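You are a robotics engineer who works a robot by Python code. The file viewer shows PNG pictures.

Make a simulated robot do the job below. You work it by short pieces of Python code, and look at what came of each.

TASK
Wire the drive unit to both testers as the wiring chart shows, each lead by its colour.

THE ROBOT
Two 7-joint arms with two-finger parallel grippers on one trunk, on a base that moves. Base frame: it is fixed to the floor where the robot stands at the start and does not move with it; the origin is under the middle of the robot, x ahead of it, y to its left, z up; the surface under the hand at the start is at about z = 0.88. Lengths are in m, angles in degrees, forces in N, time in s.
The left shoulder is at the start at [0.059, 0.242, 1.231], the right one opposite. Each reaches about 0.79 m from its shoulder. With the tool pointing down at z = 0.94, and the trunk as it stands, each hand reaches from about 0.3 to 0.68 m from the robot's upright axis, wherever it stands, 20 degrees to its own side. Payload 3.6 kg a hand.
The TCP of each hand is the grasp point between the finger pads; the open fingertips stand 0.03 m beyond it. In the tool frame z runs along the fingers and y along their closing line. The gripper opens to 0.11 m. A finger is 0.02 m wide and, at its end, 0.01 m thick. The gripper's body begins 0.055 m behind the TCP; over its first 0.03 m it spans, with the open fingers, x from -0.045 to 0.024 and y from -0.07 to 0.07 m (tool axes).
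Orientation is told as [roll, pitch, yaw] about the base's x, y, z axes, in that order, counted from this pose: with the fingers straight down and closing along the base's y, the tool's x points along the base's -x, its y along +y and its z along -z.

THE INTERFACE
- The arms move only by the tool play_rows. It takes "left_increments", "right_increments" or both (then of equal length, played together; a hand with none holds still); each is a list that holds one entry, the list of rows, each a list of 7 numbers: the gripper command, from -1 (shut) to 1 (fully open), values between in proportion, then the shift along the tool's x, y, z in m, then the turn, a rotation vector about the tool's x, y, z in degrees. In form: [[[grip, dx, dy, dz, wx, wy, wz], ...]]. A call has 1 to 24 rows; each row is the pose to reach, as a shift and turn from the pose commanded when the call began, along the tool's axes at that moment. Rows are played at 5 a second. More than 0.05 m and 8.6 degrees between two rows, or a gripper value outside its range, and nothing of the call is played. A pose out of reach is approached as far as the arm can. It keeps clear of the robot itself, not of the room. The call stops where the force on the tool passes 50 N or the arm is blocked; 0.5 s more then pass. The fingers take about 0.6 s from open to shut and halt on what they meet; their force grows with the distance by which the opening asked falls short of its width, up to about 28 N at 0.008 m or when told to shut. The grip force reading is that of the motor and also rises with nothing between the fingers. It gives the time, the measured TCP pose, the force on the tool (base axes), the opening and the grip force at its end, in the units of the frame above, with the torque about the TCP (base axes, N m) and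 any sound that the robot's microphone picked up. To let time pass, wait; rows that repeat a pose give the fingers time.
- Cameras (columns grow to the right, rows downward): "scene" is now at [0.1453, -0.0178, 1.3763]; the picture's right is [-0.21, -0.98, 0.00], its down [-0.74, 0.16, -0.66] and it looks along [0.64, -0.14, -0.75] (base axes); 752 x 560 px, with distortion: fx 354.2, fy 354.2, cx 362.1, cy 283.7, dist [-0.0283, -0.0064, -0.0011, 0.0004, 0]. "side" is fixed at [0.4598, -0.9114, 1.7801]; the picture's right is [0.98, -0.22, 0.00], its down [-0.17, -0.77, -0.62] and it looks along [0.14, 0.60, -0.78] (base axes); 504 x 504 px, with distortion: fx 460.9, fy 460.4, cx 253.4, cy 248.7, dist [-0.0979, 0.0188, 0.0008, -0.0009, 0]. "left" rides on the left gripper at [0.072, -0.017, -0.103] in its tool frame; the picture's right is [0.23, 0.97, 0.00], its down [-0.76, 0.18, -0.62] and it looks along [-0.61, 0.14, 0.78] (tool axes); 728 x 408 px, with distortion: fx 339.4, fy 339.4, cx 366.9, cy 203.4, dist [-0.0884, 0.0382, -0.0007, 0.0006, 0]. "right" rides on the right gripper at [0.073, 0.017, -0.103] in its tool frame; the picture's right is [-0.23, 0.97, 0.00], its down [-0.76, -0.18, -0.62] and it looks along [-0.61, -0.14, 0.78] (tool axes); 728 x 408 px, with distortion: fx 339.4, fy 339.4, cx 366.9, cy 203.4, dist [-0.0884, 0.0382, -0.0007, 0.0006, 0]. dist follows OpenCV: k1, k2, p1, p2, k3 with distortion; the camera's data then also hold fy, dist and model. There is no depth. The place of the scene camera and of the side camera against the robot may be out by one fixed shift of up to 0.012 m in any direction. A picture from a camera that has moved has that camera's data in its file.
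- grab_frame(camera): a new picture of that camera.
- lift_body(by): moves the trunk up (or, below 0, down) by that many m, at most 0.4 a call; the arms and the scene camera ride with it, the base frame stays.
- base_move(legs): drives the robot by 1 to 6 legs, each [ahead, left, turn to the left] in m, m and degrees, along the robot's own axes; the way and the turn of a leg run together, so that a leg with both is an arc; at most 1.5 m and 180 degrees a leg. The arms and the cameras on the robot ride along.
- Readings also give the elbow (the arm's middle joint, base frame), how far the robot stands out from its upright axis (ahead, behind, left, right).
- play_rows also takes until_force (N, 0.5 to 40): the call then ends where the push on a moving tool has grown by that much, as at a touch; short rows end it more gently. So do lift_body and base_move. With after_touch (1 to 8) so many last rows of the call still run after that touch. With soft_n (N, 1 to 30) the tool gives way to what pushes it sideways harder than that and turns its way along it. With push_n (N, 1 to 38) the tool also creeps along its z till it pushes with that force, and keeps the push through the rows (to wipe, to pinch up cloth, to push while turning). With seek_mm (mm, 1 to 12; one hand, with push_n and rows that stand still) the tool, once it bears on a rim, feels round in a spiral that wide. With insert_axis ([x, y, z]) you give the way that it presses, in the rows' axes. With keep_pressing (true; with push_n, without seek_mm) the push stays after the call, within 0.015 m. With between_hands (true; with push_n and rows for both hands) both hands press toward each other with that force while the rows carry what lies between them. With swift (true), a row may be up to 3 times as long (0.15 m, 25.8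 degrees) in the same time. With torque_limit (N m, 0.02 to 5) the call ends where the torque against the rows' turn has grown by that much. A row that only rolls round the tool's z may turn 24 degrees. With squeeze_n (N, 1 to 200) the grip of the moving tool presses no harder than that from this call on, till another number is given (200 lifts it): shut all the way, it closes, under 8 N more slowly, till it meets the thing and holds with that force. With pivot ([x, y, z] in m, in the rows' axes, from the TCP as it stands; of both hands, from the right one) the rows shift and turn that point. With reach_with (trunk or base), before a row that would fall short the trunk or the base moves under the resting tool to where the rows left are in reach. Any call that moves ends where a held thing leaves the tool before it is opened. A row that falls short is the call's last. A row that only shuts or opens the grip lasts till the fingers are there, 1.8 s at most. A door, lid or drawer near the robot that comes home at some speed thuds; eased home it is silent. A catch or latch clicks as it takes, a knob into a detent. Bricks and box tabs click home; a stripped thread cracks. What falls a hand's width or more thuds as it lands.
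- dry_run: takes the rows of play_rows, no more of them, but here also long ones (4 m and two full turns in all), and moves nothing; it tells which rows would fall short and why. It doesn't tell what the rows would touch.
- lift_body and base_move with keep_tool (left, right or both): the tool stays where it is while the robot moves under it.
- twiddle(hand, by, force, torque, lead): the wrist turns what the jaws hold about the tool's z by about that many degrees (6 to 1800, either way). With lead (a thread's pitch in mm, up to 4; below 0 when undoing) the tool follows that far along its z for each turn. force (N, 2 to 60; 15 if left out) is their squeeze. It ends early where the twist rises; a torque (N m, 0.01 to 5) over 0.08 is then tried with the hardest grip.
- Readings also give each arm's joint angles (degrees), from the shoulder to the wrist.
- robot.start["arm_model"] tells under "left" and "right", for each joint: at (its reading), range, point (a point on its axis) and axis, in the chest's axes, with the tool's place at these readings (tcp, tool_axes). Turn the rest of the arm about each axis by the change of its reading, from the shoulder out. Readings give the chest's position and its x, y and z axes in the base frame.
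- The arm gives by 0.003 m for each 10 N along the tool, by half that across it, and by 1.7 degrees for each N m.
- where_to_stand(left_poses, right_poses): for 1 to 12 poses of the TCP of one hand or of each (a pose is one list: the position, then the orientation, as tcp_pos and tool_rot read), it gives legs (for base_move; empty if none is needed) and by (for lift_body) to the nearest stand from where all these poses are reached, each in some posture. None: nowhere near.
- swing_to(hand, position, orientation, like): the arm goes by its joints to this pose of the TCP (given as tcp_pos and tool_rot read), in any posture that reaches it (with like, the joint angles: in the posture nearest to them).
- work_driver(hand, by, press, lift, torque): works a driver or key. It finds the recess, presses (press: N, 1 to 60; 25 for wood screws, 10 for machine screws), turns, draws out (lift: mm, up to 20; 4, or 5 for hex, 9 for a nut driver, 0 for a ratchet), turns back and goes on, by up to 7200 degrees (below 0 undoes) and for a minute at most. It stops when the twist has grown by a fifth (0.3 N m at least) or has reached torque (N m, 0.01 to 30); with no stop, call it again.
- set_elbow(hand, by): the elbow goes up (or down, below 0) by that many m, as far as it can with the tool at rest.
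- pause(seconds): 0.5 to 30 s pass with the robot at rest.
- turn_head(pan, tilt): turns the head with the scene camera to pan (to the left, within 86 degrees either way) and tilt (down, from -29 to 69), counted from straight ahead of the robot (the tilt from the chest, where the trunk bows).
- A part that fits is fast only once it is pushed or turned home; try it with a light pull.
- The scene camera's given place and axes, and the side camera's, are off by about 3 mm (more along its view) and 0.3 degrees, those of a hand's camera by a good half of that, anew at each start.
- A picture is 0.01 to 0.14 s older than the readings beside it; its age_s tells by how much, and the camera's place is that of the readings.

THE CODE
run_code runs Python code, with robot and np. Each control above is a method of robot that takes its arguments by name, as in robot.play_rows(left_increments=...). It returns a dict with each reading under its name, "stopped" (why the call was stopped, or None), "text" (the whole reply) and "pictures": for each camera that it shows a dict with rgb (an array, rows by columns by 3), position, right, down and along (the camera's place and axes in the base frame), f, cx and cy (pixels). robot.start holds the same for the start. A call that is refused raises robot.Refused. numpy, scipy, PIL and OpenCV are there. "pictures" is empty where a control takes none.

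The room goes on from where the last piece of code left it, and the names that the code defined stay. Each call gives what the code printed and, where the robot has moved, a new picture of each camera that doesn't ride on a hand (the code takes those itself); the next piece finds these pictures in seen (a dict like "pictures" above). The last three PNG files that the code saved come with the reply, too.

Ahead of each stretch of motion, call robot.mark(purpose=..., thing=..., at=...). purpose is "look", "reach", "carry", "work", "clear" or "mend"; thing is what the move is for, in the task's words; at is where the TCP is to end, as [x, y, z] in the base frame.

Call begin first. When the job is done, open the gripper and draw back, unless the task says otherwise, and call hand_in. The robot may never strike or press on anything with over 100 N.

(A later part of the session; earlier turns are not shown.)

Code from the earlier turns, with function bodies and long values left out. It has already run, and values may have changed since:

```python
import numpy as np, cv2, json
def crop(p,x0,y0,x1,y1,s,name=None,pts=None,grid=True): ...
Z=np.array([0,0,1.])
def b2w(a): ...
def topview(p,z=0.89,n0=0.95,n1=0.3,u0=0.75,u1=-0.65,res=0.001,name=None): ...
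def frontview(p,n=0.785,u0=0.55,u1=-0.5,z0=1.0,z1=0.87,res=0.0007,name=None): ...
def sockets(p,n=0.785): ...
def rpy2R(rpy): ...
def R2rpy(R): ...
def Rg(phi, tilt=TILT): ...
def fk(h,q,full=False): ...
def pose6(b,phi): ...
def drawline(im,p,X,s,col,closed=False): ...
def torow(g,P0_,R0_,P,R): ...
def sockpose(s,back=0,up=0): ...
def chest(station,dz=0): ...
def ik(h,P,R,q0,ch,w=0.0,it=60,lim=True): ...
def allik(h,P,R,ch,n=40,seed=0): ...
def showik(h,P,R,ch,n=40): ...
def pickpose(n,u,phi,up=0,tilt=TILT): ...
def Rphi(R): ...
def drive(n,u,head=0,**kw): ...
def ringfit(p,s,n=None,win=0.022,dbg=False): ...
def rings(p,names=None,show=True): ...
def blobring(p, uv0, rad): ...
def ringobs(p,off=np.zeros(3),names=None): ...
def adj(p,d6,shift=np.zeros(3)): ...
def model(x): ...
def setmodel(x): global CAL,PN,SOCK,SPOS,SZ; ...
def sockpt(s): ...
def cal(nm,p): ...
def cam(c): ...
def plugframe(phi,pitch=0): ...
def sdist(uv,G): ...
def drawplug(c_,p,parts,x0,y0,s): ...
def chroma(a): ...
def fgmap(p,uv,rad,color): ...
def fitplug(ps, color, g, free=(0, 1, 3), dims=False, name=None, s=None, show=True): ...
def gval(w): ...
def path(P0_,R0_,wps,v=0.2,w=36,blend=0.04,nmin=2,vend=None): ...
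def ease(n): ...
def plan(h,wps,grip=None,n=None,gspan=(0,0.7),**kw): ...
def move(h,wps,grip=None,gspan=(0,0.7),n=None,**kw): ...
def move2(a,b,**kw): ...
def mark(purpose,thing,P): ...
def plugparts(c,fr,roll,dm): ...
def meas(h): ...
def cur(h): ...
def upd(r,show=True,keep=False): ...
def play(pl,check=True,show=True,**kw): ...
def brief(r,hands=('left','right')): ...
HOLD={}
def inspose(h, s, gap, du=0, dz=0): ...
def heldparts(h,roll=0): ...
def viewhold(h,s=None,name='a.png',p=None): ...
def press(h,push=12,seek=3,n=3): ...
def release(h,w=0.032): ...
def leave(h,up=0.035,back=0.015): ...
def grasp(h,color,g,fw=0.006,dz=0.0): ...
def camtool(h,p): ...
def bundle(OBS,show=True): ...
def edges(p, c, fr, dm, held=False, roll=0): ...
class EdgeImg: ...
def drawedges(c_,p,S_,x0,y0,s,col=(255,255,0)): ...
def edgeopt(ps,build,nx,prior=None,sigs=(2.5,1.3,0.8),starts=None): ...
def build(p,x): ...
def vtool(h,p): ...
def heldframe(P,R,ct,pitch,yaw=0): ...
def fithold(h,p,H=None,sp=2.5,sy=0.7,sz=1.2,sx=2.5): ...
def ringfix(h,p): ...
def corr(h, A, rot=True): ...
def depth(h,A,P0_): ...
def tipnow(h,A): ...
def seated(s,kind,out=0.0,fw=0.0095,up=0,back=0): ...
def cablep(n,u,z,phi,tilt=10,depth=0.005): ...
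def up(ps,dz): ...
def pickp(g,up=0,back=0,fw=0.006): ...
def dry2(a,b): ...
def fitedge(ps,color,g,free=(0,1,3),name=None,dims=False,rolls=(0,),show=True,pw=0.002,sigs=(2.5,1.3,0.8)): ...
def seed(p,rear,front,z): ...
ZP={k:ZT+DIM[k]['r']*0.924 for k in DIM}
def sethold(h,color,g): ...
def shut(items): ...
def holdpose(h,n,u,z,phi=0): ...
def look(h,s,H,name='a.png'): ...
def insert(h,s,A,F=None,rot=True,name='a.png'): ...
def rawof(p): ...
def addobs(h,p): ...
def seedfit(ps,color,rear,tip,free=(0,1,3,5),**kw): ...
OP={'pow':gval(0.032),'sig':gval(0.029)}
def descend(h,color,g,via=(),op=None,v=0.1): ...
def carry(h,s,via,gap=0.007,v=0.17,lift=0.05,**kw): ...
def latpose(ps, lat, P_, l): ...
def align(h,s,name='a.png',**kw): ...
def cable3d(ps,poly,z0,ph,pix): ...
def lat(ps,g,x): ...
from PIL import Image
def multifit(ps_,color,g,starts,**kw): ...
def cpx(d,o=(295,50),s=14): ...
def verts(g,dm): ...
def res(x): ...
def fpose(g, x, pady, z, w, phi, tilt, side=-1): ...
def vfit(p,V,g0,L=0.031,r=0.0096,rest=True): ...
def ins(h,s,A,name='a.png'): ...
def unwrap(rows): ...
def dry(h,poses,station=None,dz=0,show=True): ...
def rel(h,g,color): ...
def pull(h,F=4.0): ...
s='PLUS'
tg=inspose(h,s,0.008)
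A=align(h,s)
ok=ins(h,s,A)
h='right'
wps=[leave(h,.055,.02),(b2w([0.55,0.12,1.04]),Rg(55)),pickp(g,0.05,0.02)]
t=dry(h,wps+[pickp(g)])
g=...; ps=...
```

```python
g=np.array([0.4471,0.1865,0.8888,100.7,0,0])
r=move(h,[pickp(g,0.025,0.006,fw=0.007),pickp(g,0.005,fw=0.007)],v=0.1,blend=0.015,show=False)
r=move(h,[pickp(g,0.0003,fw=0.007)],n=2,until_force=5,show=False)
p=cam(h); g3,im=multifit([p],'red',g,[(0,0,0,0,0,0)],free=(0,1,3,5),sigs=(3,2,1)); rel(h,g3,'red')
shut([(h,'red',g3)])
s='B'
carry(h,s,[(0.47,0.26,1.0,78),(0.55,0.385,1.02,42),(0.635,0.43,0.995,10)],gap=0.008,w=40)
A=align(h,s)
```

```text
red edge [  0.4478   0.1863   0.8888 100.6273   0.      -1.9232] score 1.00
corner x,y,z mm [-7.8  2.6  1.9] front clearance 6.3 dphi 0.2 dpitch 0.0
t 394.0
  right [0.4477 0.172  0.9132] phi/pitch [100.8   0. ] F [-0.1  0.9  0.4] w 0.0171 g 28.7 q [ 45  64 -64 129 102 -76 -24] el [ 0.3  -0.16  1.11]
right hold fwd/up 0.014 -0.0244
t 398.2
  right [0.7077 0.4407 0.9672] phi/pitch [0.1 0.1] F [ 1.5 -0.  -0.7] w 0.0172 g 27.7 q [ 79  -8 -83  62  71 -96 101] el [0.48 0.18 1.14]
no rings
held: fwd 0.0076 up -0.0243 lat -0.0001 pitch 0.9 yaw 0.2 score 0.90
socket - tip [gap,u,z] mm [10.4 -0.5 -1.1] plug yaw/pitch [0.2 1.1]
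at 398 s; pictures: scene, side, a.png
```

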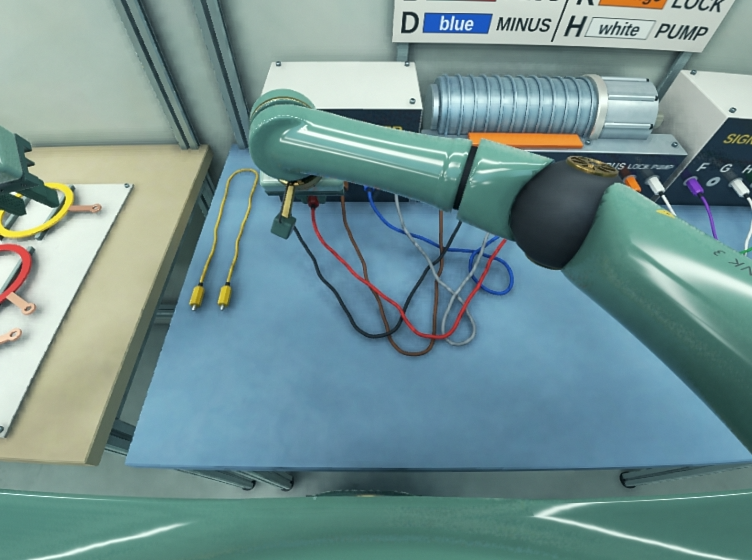

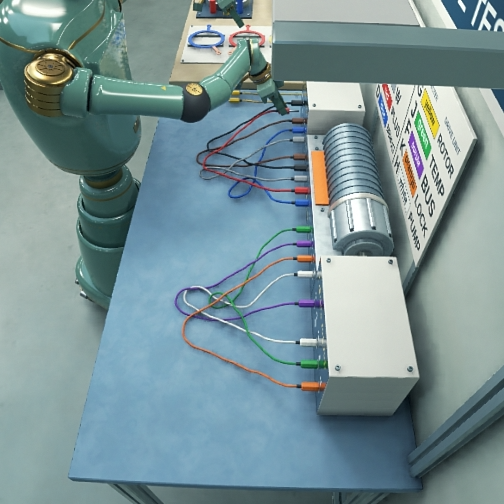

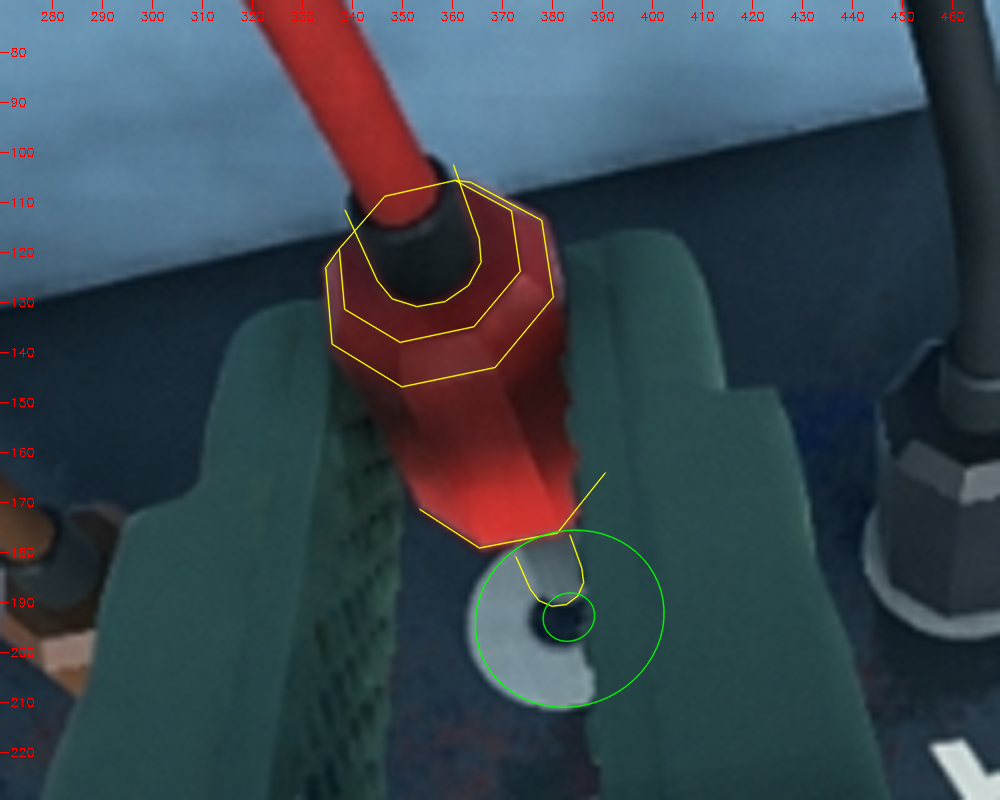

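```python
A['e']=A['e']+np.array([0,-0.0007,0.0003])
ok=ins(h,s,A); print(ok)
ps=cam('scene'); crop(ps,130,130,330,340,5,'b.png');
```

```text
t 402.8
  right [0.7474 0.4399 0.967 ] phi/pitch [ 0.1 -0.8] F [-8.7 -3.   3.5] w 0.0172 g 28.3 q [ 80 -14 -80  45  69 -87  87] el [0.48 0.21 1.15]
  > heard: snap
  > stopped in row 21 (right hand): the force on the tool changed by as much as was asked; the commanded pose now lies on the row's line, as far along as the tool got
depth 28.9 mm
pull: moved -1.1 mm F [4.2 3.7 1.1] []
no rings
OK
True
at 404 s; pictures: scene, side, a.png, b.png
```

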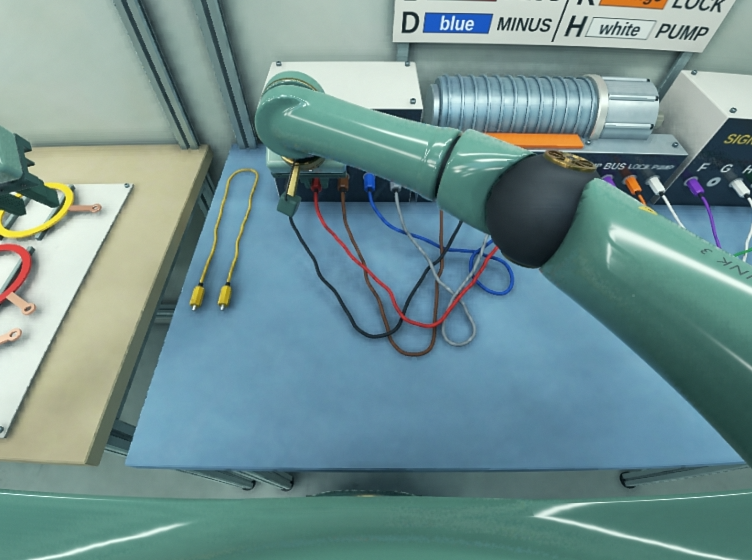

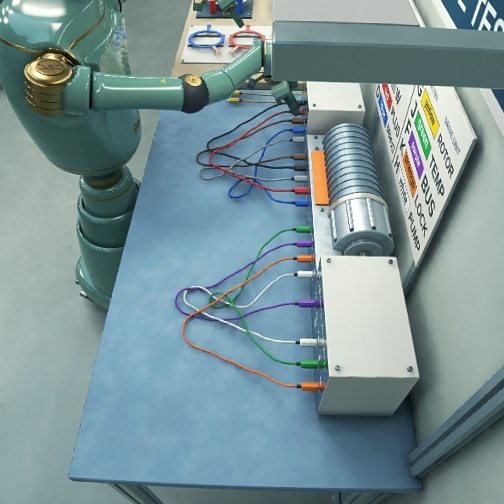

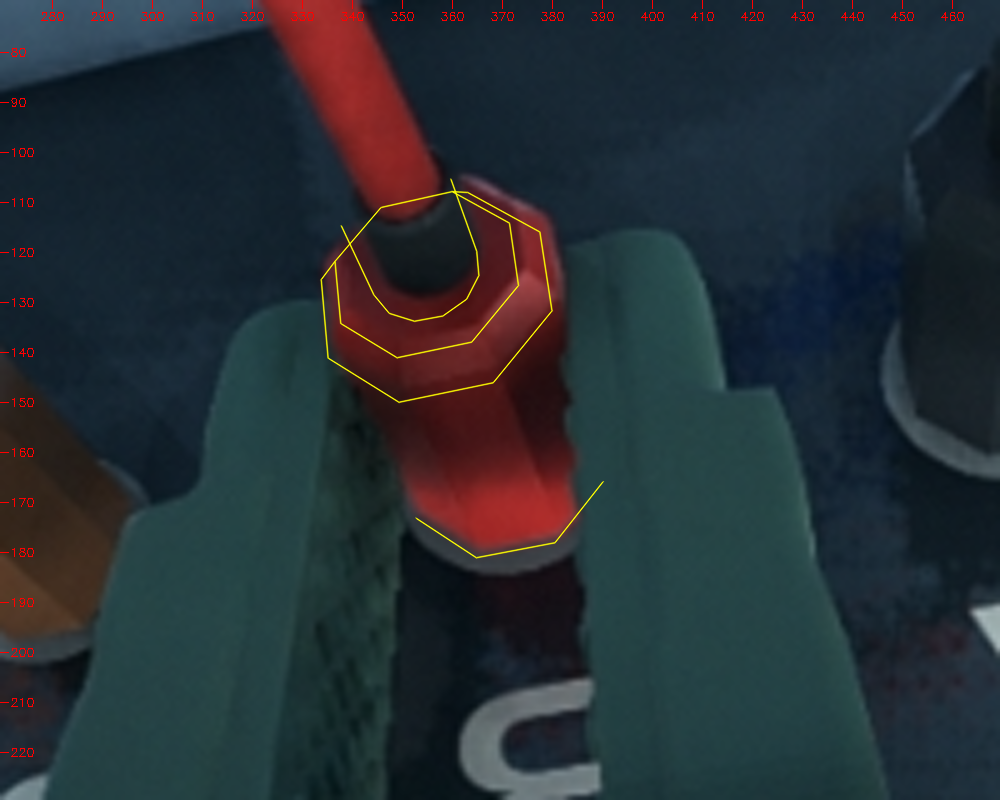

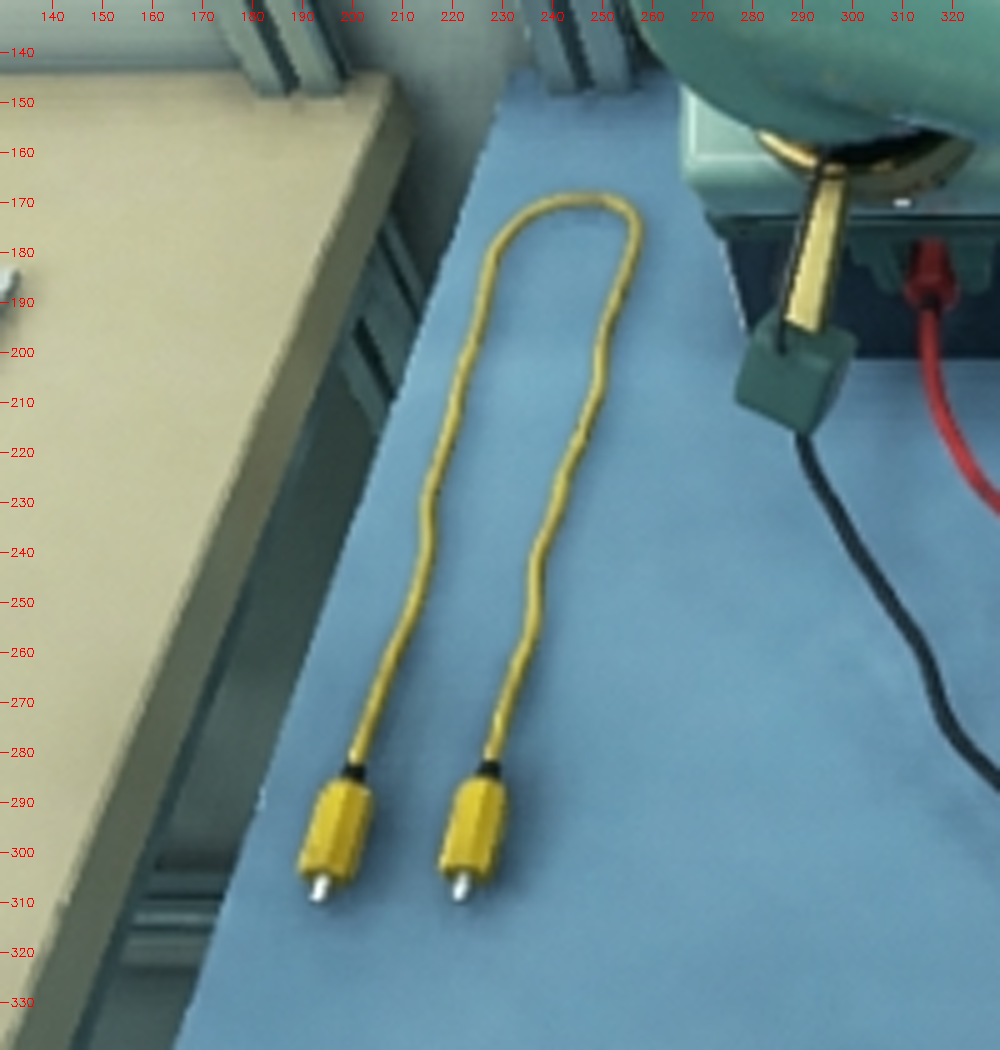

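```python
gy1,im=seedfit([ps],'yellow',(228,281),(221,309)); g=gy1.copy(); g[5]=0
if g[3]>0: g[3]-=360
rw=(b2w([0.52,-0.03,1.10]),Rg(35))
a=dict(wps=[(b2w([0.57,0.68,1.08]),Rg(-50,22)),(b2w([0.58,0.61,1.04]),Rg(-120,25)),pickp(g,0.05,0.02)],v=0.22,w=41,grip=OP['sig'])
b=dict(wps=[leave('right',.055,.03),(b2w([0.62,0.25,1.08]),Rg(15)),rw],v=0.22,w=40)
t=dry('left',a['wps']+[pickp(g)]); t2=dry('right',b['wps'])
if 'every' in t and 'every' in t2:
    mark('clear','red lead',rw[0]); release('right',0.028); HOLD.pop('right',None)
    mark('reach','yellow lead',pickp(g)[0])
    r=move2(a,b); h='left'
    p=cam(h); ps=cam('scene')
    g,im=multifit([p],'yellow',g,[(0,0,0,0,0,ro) for ro in(0,20,-20)],free=(0,1,3,4,5),sigs=(4,2,1),dims=True); Image.fromarray(im).save('a.png')
```

```text
seed [   0.562     0.5753    0.8874 -179.5476    0.        0.    ]
yellow edge [   0.5616    0.5755    0.8874 -178.8107    0.       23.1818] score 1.30 
every row is in reach
every row is in reach
t 411.7
  left [0.5927 0.5769 0.9622] phi/pitch [-178.6   -0.1] F [ 0.5  0.3 -1. ] w 0.0279 g 0.0 q [  78   34  -78   77  150 -141  -80] el [0.45 0.74 1.15]
  right [ 0.516  -0.0272  1.1034] phi/pitch [34.9 -0.1] F [ 0.3  0.7 -0.3] w 0.0276 g 0.1 q [ 66 100 -55 129 119 -71  15] el [ 0.17 -0.2   1.26]
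yellow edge [   0.5583    0.5742    0.8874 -178.3285   -2.003    -0.1481] score 1.22 {'L': np.float64(0.0337), 'r': np.float64(0.008), 'Lp': np.float64(0.0111)}
yellow edge [   0.5583    0.5742    0.8874 -178.4423   -1.1183   44.8993] score 1.22 {'L': np.float64(0.0331), 'r': np.float64(0.008), 'Lp': np.float64(0.0099)}
yellow edge [   0.5583    0.5742    0.8874 -178.4237   -1.1739    0.1083] score 1.22 {'L': np.float64(0.0331), 'r': np.float64(0.0081), 'Lp': np.float64(0.0103)}
at 412 s; pictures: scene, side, a.png
```

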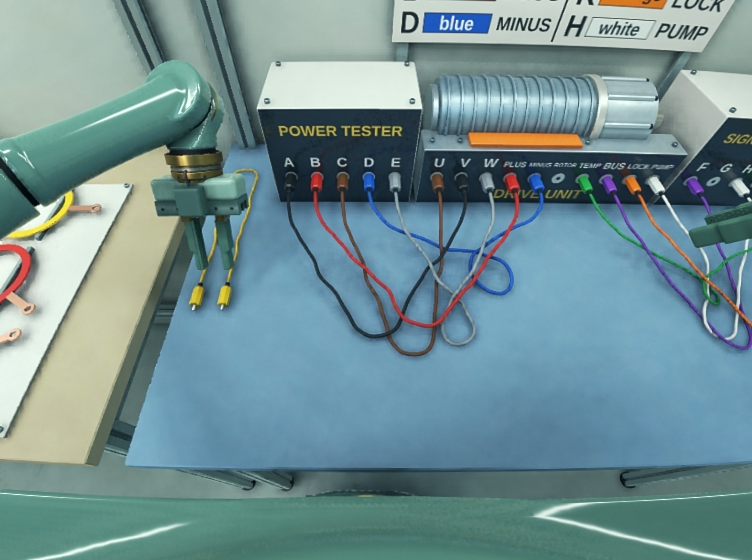

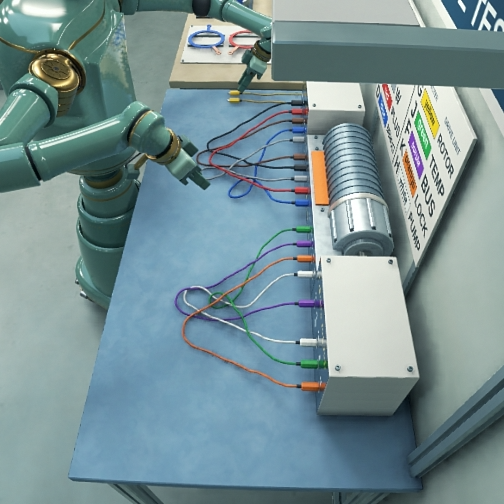

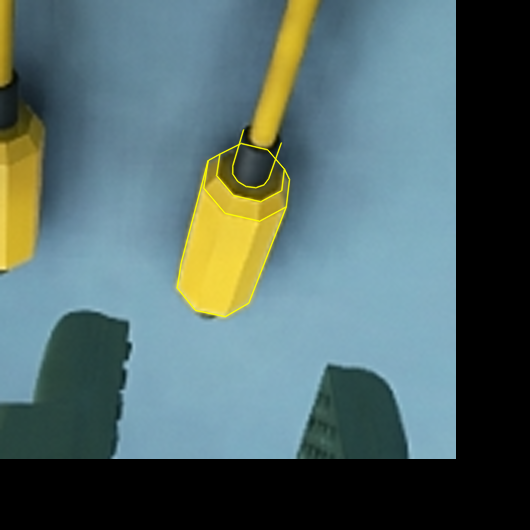

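```python
g=np.array([0.5585,0.5742,ZP['sig'],-178.5,0,0])
descend(h,'yellow',g)
p=cam(h); g3,im=multifit([p],'yellow',g,[(0,0,0,0,0,0)],free=(0,1,3,5),sigs=(3,2,1)); rel(h,g3,'yellow')
shut([(h,'yellow',g3)])
s='ROTOR'; P,R=cur(h); mark('carry','yellow lead to ROTOR',inspose(h,s,0.008)[0])
wps=[(P+Z*0.05,R),holdpose(h,0.555,0.555,1.02,-165),holdpose(h,0.52,0.49,1.12,-135)]
t=dry(h,wps+[holdpose(h,0.43,0.34,1.15,-100)])
if 'every' in t: r=move(h,wps,v=0.17,w=40,blend=0.04)
ps=cam('scene'); pd=cam('side'); crop(ps,100,100,450,480,3,'a.png'); crop(pd,140,20,340,180,6,'b.png');
```

```text
yellow edge [   0.5589    0.5766    0.8874 -178.4219    0.       -3.7058] score 1.06
corner x,y,z mm [-5.8  3.   1. ] front clearance 4.8 dphi -0.1 dpitch -0.1
t 415.7
  left [0.5713 0.5736 0.9123] phi/pitch [-178.6    0.1] F [-0.4 -1.1  1.5] w 0.0139 g 27.5 q [  69   35  -75   79  141 -136  -84] el [0.44 0.75 1.11]
left hold fwd/up 0.0123 -0.0249
every row is in reach
t 418.2
  left [0.5293 0.4989 1.1453] phi/pitch [-134.9    0.1] F [0.5 0.3 0.1] w 0.0139 g 28.3 q [  99   46  -79  105  162 -114  -34] el [0.43 0.8  1.25]
at 418 s; pictures: scene, side, a.png, b.png
```

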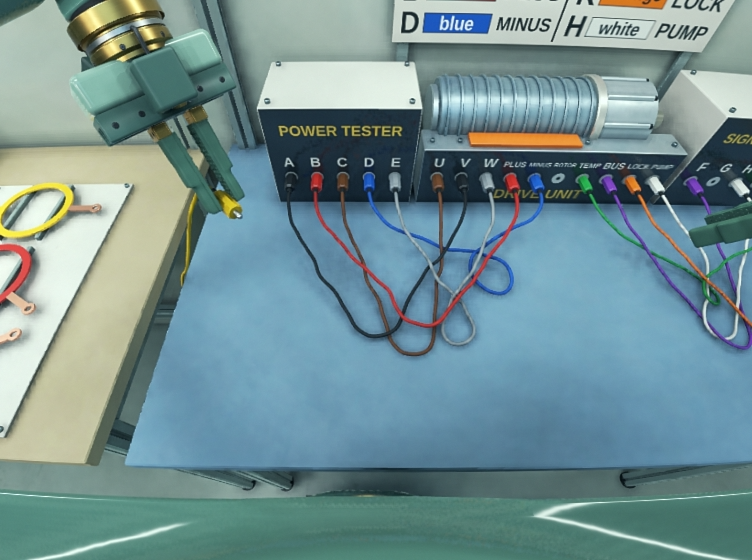

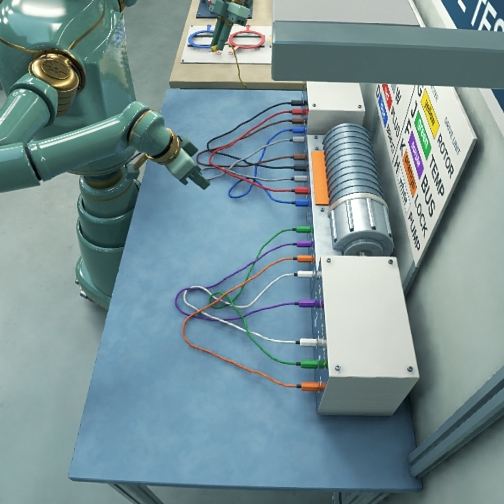

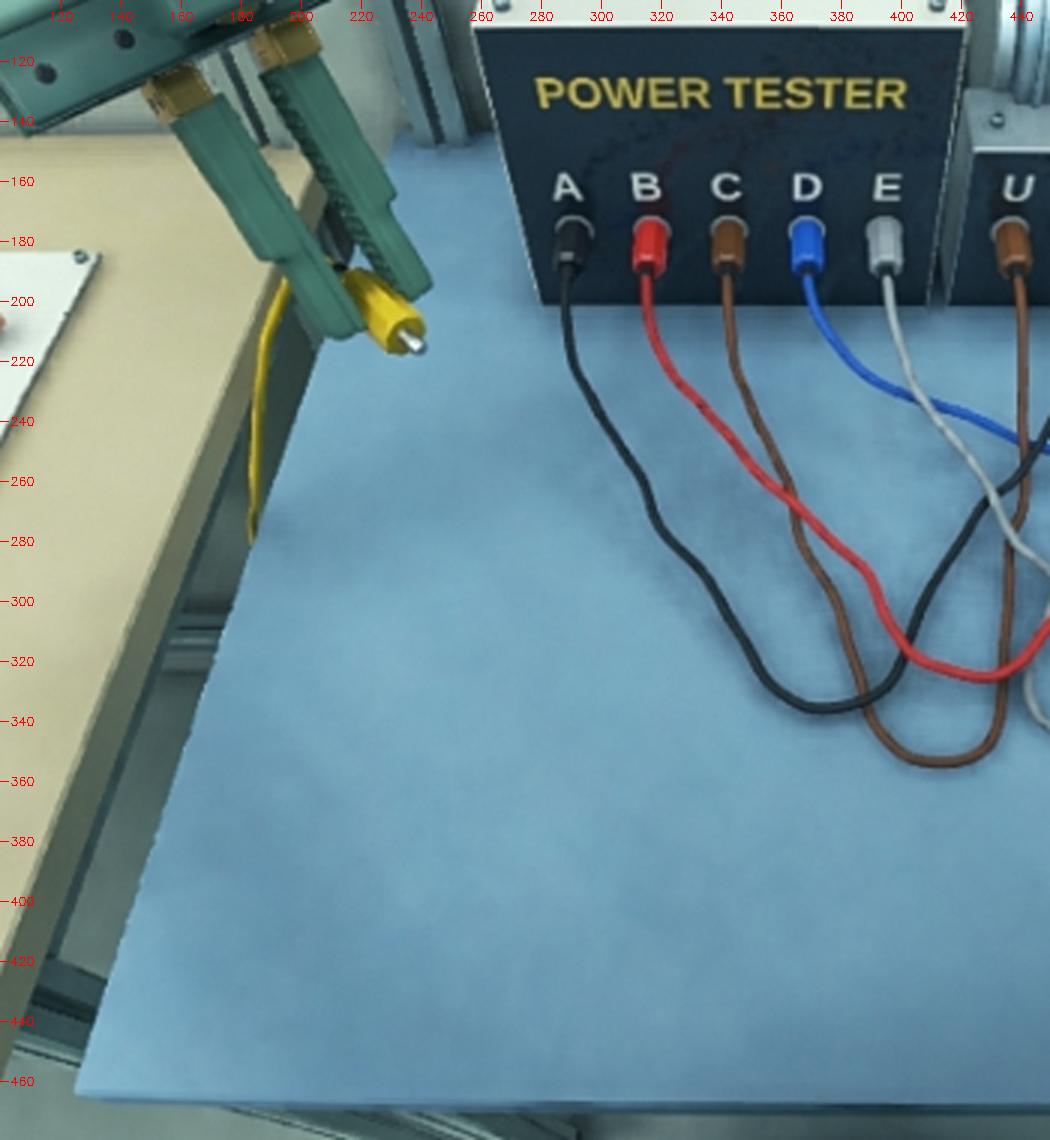

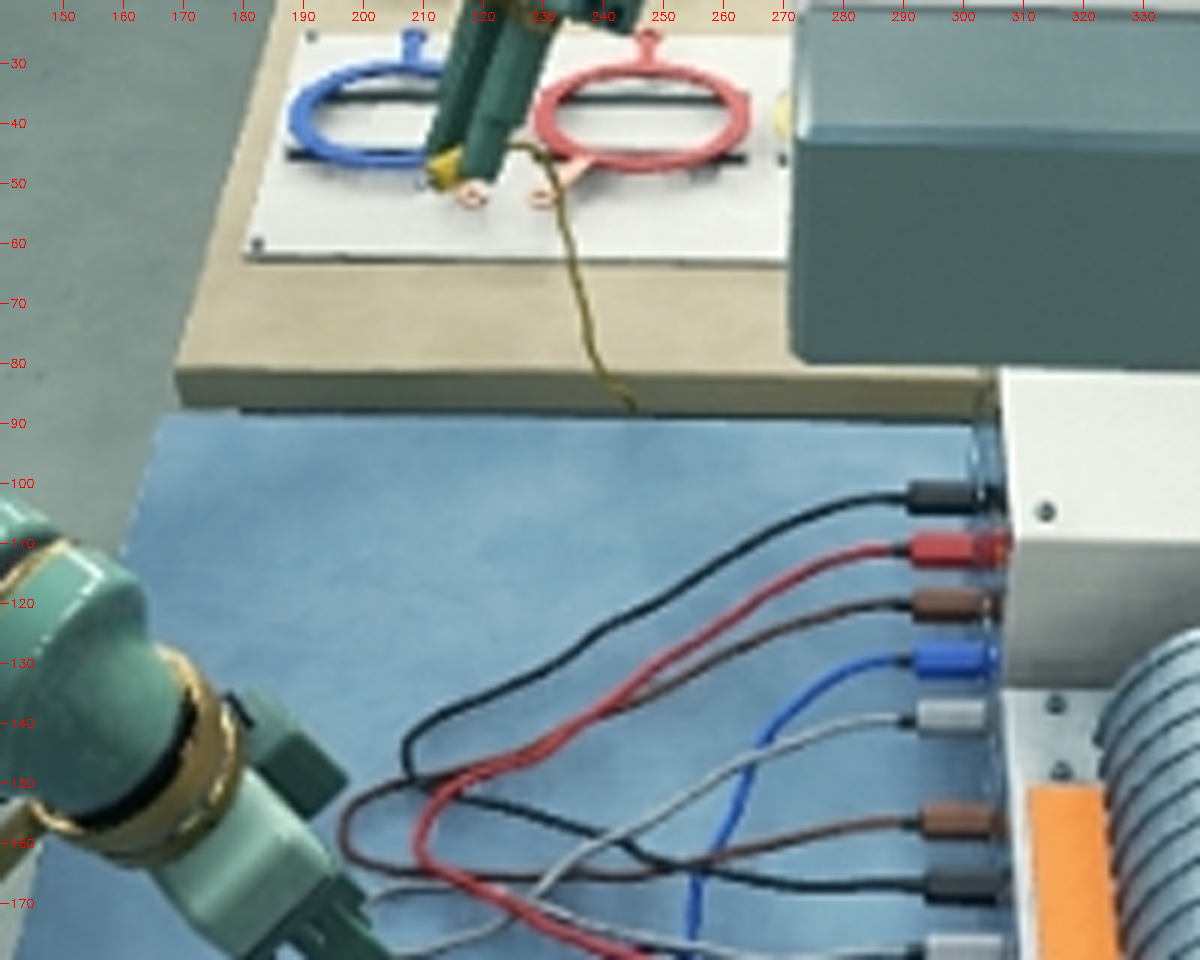

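```python
wps=[holdpose(h,0.47,0.42,1.18,-115),holdpose(h,0.44,0.32,1.21,-95)]
mark('mend','yellow lead, loose end back onto the table',holdpose(h,0.44,0.03,1.21,-95)[0])
t=dry(h,wps)
if 'every' in t: r=move(h,wps,v=0.12,w=30,blend=0.04,until_force=4)
ps=cam('scene'); pd=cam('side'); crop(pd,120,0,340,180,6,'b.png');
```

```text
every row is in reach
t 427.2
  left [0.44   0.3325 1.234 ] phi/pitch [-95.2   0.2] F [ 0.8  0.7 -0.2] w 0.0139 g 27.8 q [120  28 -80 120 141 -78  23] el [0.45 0.71 1.35]
at 427 s; pictures: scene, side, b.png
```

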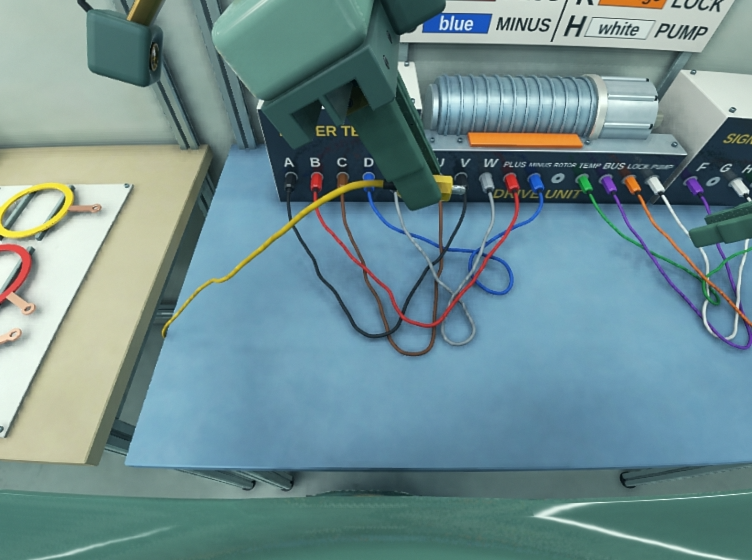

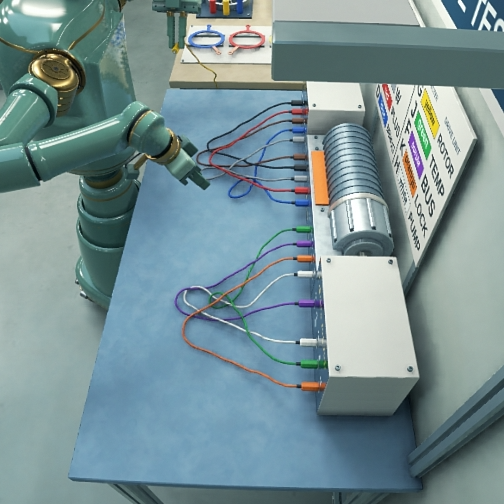

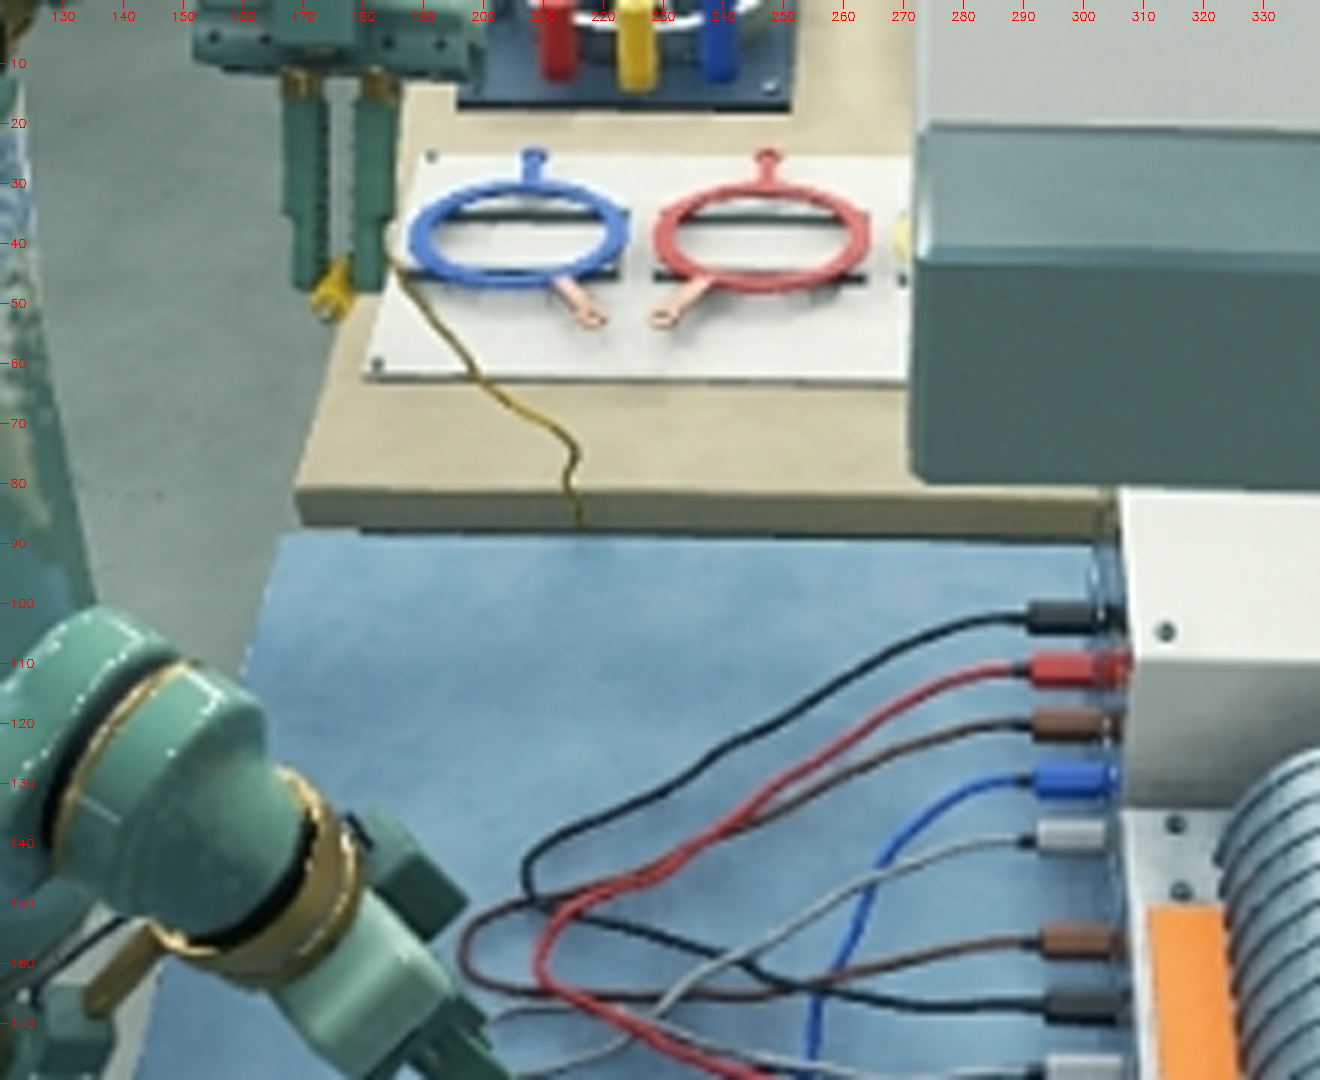

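```python
r=drive(0.135,0.07,until_force=4); print(r['stopped'])
ps=cam('scene'); pd=cam('side'); crop(pd,100,20,340,220,5,'b.png');
```

```text
t 436.5
  left [0.4352 0.054  1.2352] phi/pitch [-95.5   0.1] F [ 0.6 -0.9 -0.6] w 0.0139 g 28.0 q [120  28 -80 120 141 -78  23] el [0.45 0.43 1.35]
  right [ 0.5097 -0.3071  1.1014] phi/pitch [34.5  0. ] F [ 0.1 -0.6 -0.3] w 0.0276 g 0.1 q [ 66 100 -55 129 119 -71  15] el [ 0.17 -0.48  1.26]
  base [0.127  0.0682] 0.3
None
at 437 s; pictures: scene, side, b.png
```

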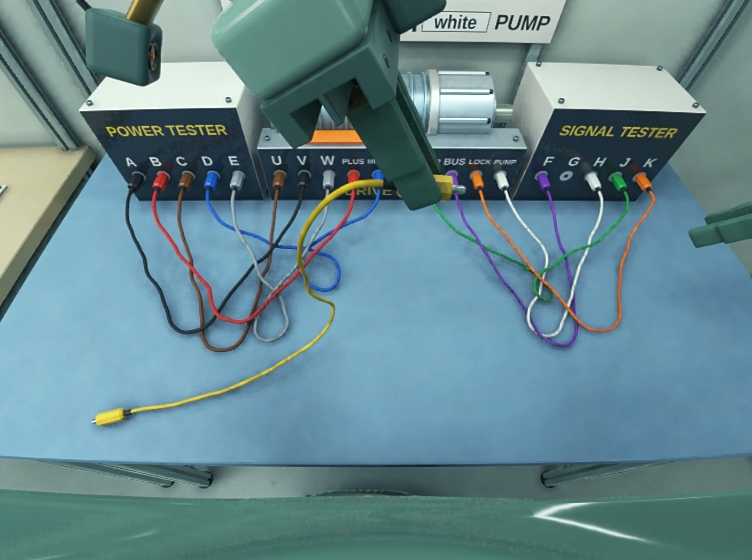

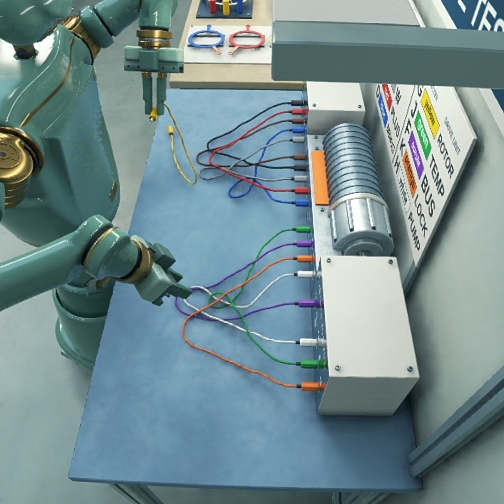

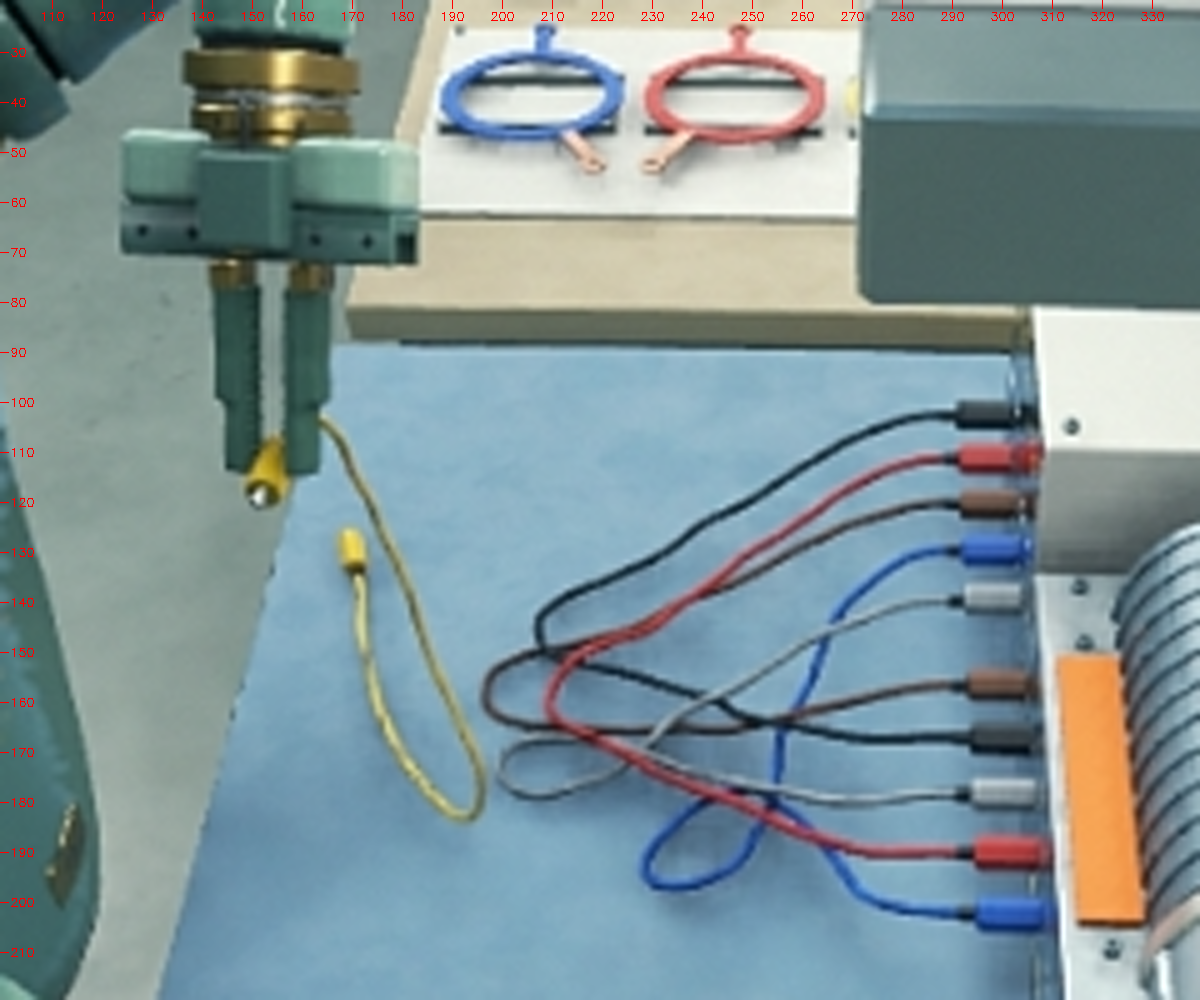

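```python
gy2,im=seedfit([ps],'yellow',(131,411),(90,421),name='a.png')
for du in (0,-0.05,-0.10):
    g=gy2.copy(); g[1]+=du; g[5]=0
    print(du,dry('right',[(b2w([0.48,0.0,1.06]),Rg(70)),pickp(g,0.05,0.02),pickp(g)],show=False)[:160])
print(dry('right',[seated('G','sig',out=0.06,up=0.03),seated('G','sig',out=-0.003)],show=False)[:160])
wps=[holdpose(h,0.47,-0.07,1.17,-85),holdpose(h,0.55,-0.11,1.07,-50),holdpose(h,0.65,-0.03,1.0,-12),inspose(h,s,0.03,dz=0.012),inspose(h,s,0.008)]
print(dry('left',wps+[inspose(h,s,-0.015)],show=False)[:260])
```

```text
seed [  0.3693   0.407    0.8874 105.5143   0.       0.    ]
yellow edge [  0.3694   0.4058   0.8874 105.5553   0.      23.687 ] score 1.14 
0 right hand would fall short: row 2, 3 (row 2: the arm would meet the other arm; short by 0.321 m and 29.0 degrees; no clear posture reaches the last pose from h
-0.05 right hand would fall short: row 2, 3 (row 2: the arm would meet the other arm; short by 0.271 m and 28.0 degrees; another posture of the arm reaches the last p
-0.1 right hand would fall short: row 2, 3 (row 2: the arm would meet the other arm; short by 0.222 m and 25.0 degrees; another posture of the arm reaches the last p
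every row is in reach
every row is in reach
at 437 s; pictures: scene, side, a.png
```

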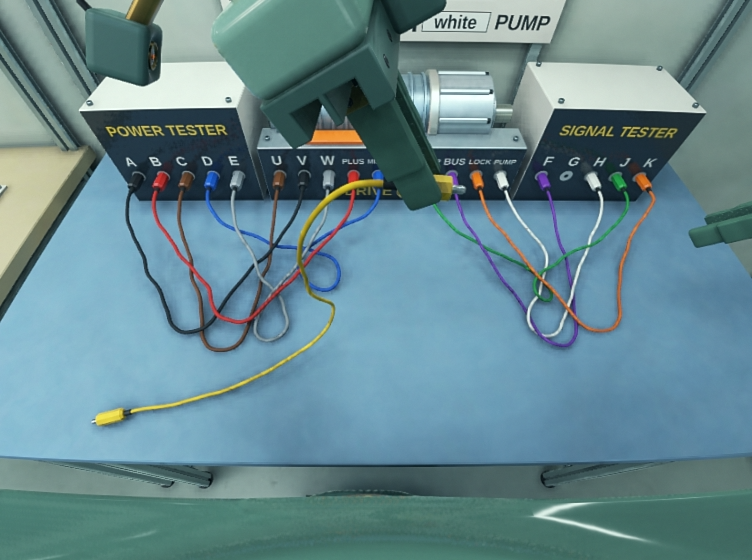

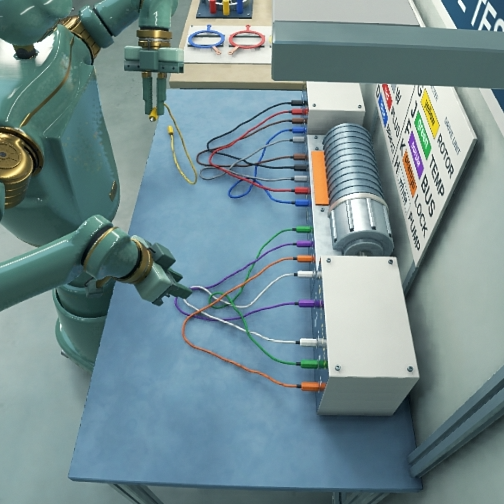

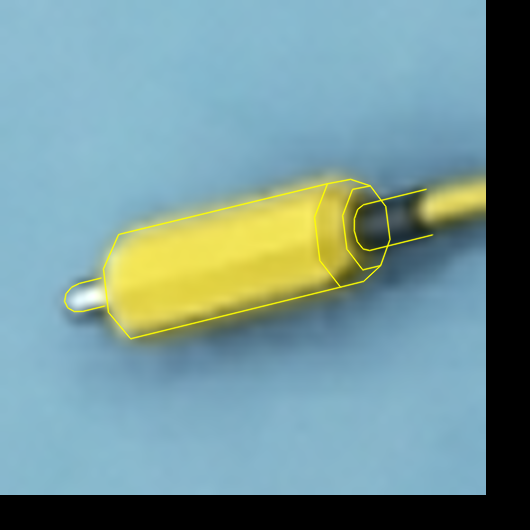

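```python
mark('carry','yellow lead to ROTOR',wps[-1][0])
r=move(h,wps,v=0.16,w=40,blend=0.04)
A=align(h,s)
```

```text
t 440.8
  left [0.7316 0.0067 0.9663] phi/pitch [0.2 0.2] F [ 0.4 -0.2 -0.4] w 0.0139 g 28.1 q [  99  -10 -119   58   95  -67   97] el [0.49 0.24 1.23]
no rings
held: fwd 0.0150 up -0.0259 lat -0.0000 pitch -1.0 yaw -0.1 score 1.14
socket - tip [gap,u,z] mm [ 7.  -1.8  0.6] plug yaw/pitch [ 0.  -0.8]
at 441 s; pictures: scene, side, a.png
```

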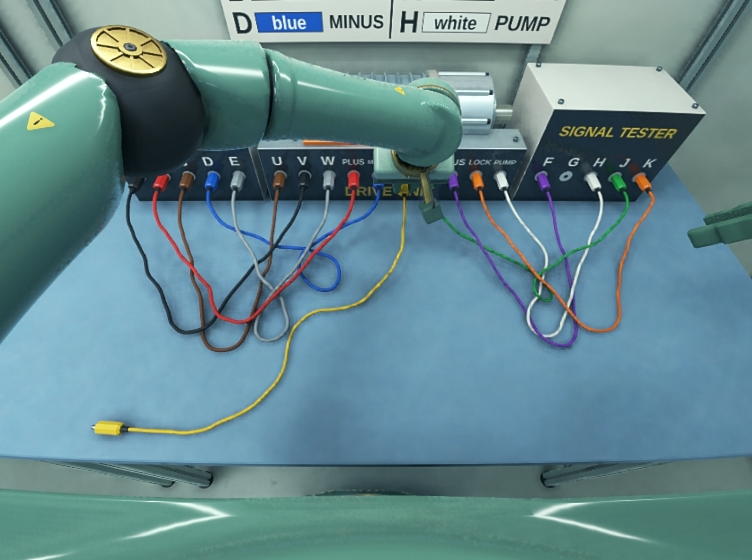

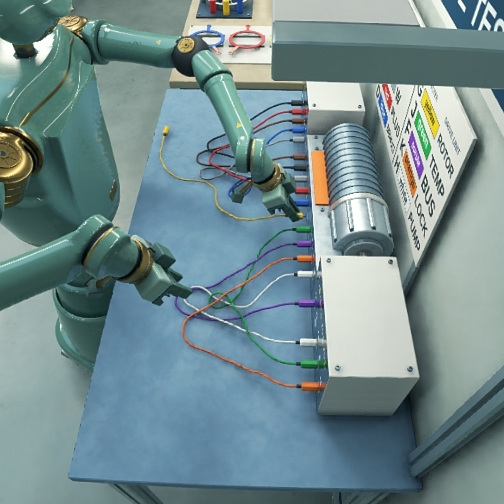

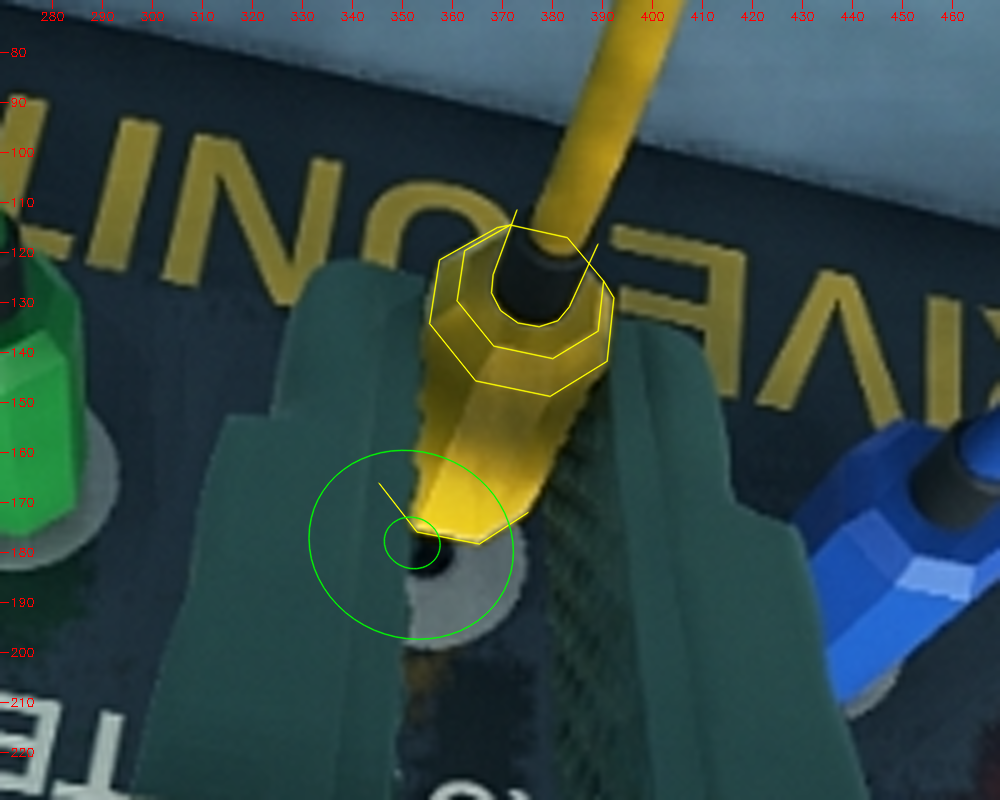

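```python
A['e']=A['e']+np.array([0,0.0013,0.0006])
ok=ins(h,s,A); print(ok)
ps=cam('scene'); crop(ps,60,280,330,480,5,'b.png');
```

```text
t 443.8
  left [0.7465 0.0047 0.9677] phi/pitch [ 0.3 -0.7] F [-5.8  2.8  1.8] w 0.0139 g 28.2 q [  97  -12 -116   49   98  -68   90] el [0.49 0.22 1.22]
  > heard: snap
  > stopped in row 12 (left hand): the force on the tool changed by as much as was asked; the commanded pose now lies on the row's line, as far along as the tool got
depth 7.5 mm
pull: moved -0.2 mm F [ 4.2 -0.5 -3.9] []
no rings
OK
True
at 445 s; pictures: scene, side, a.png, b.png
```

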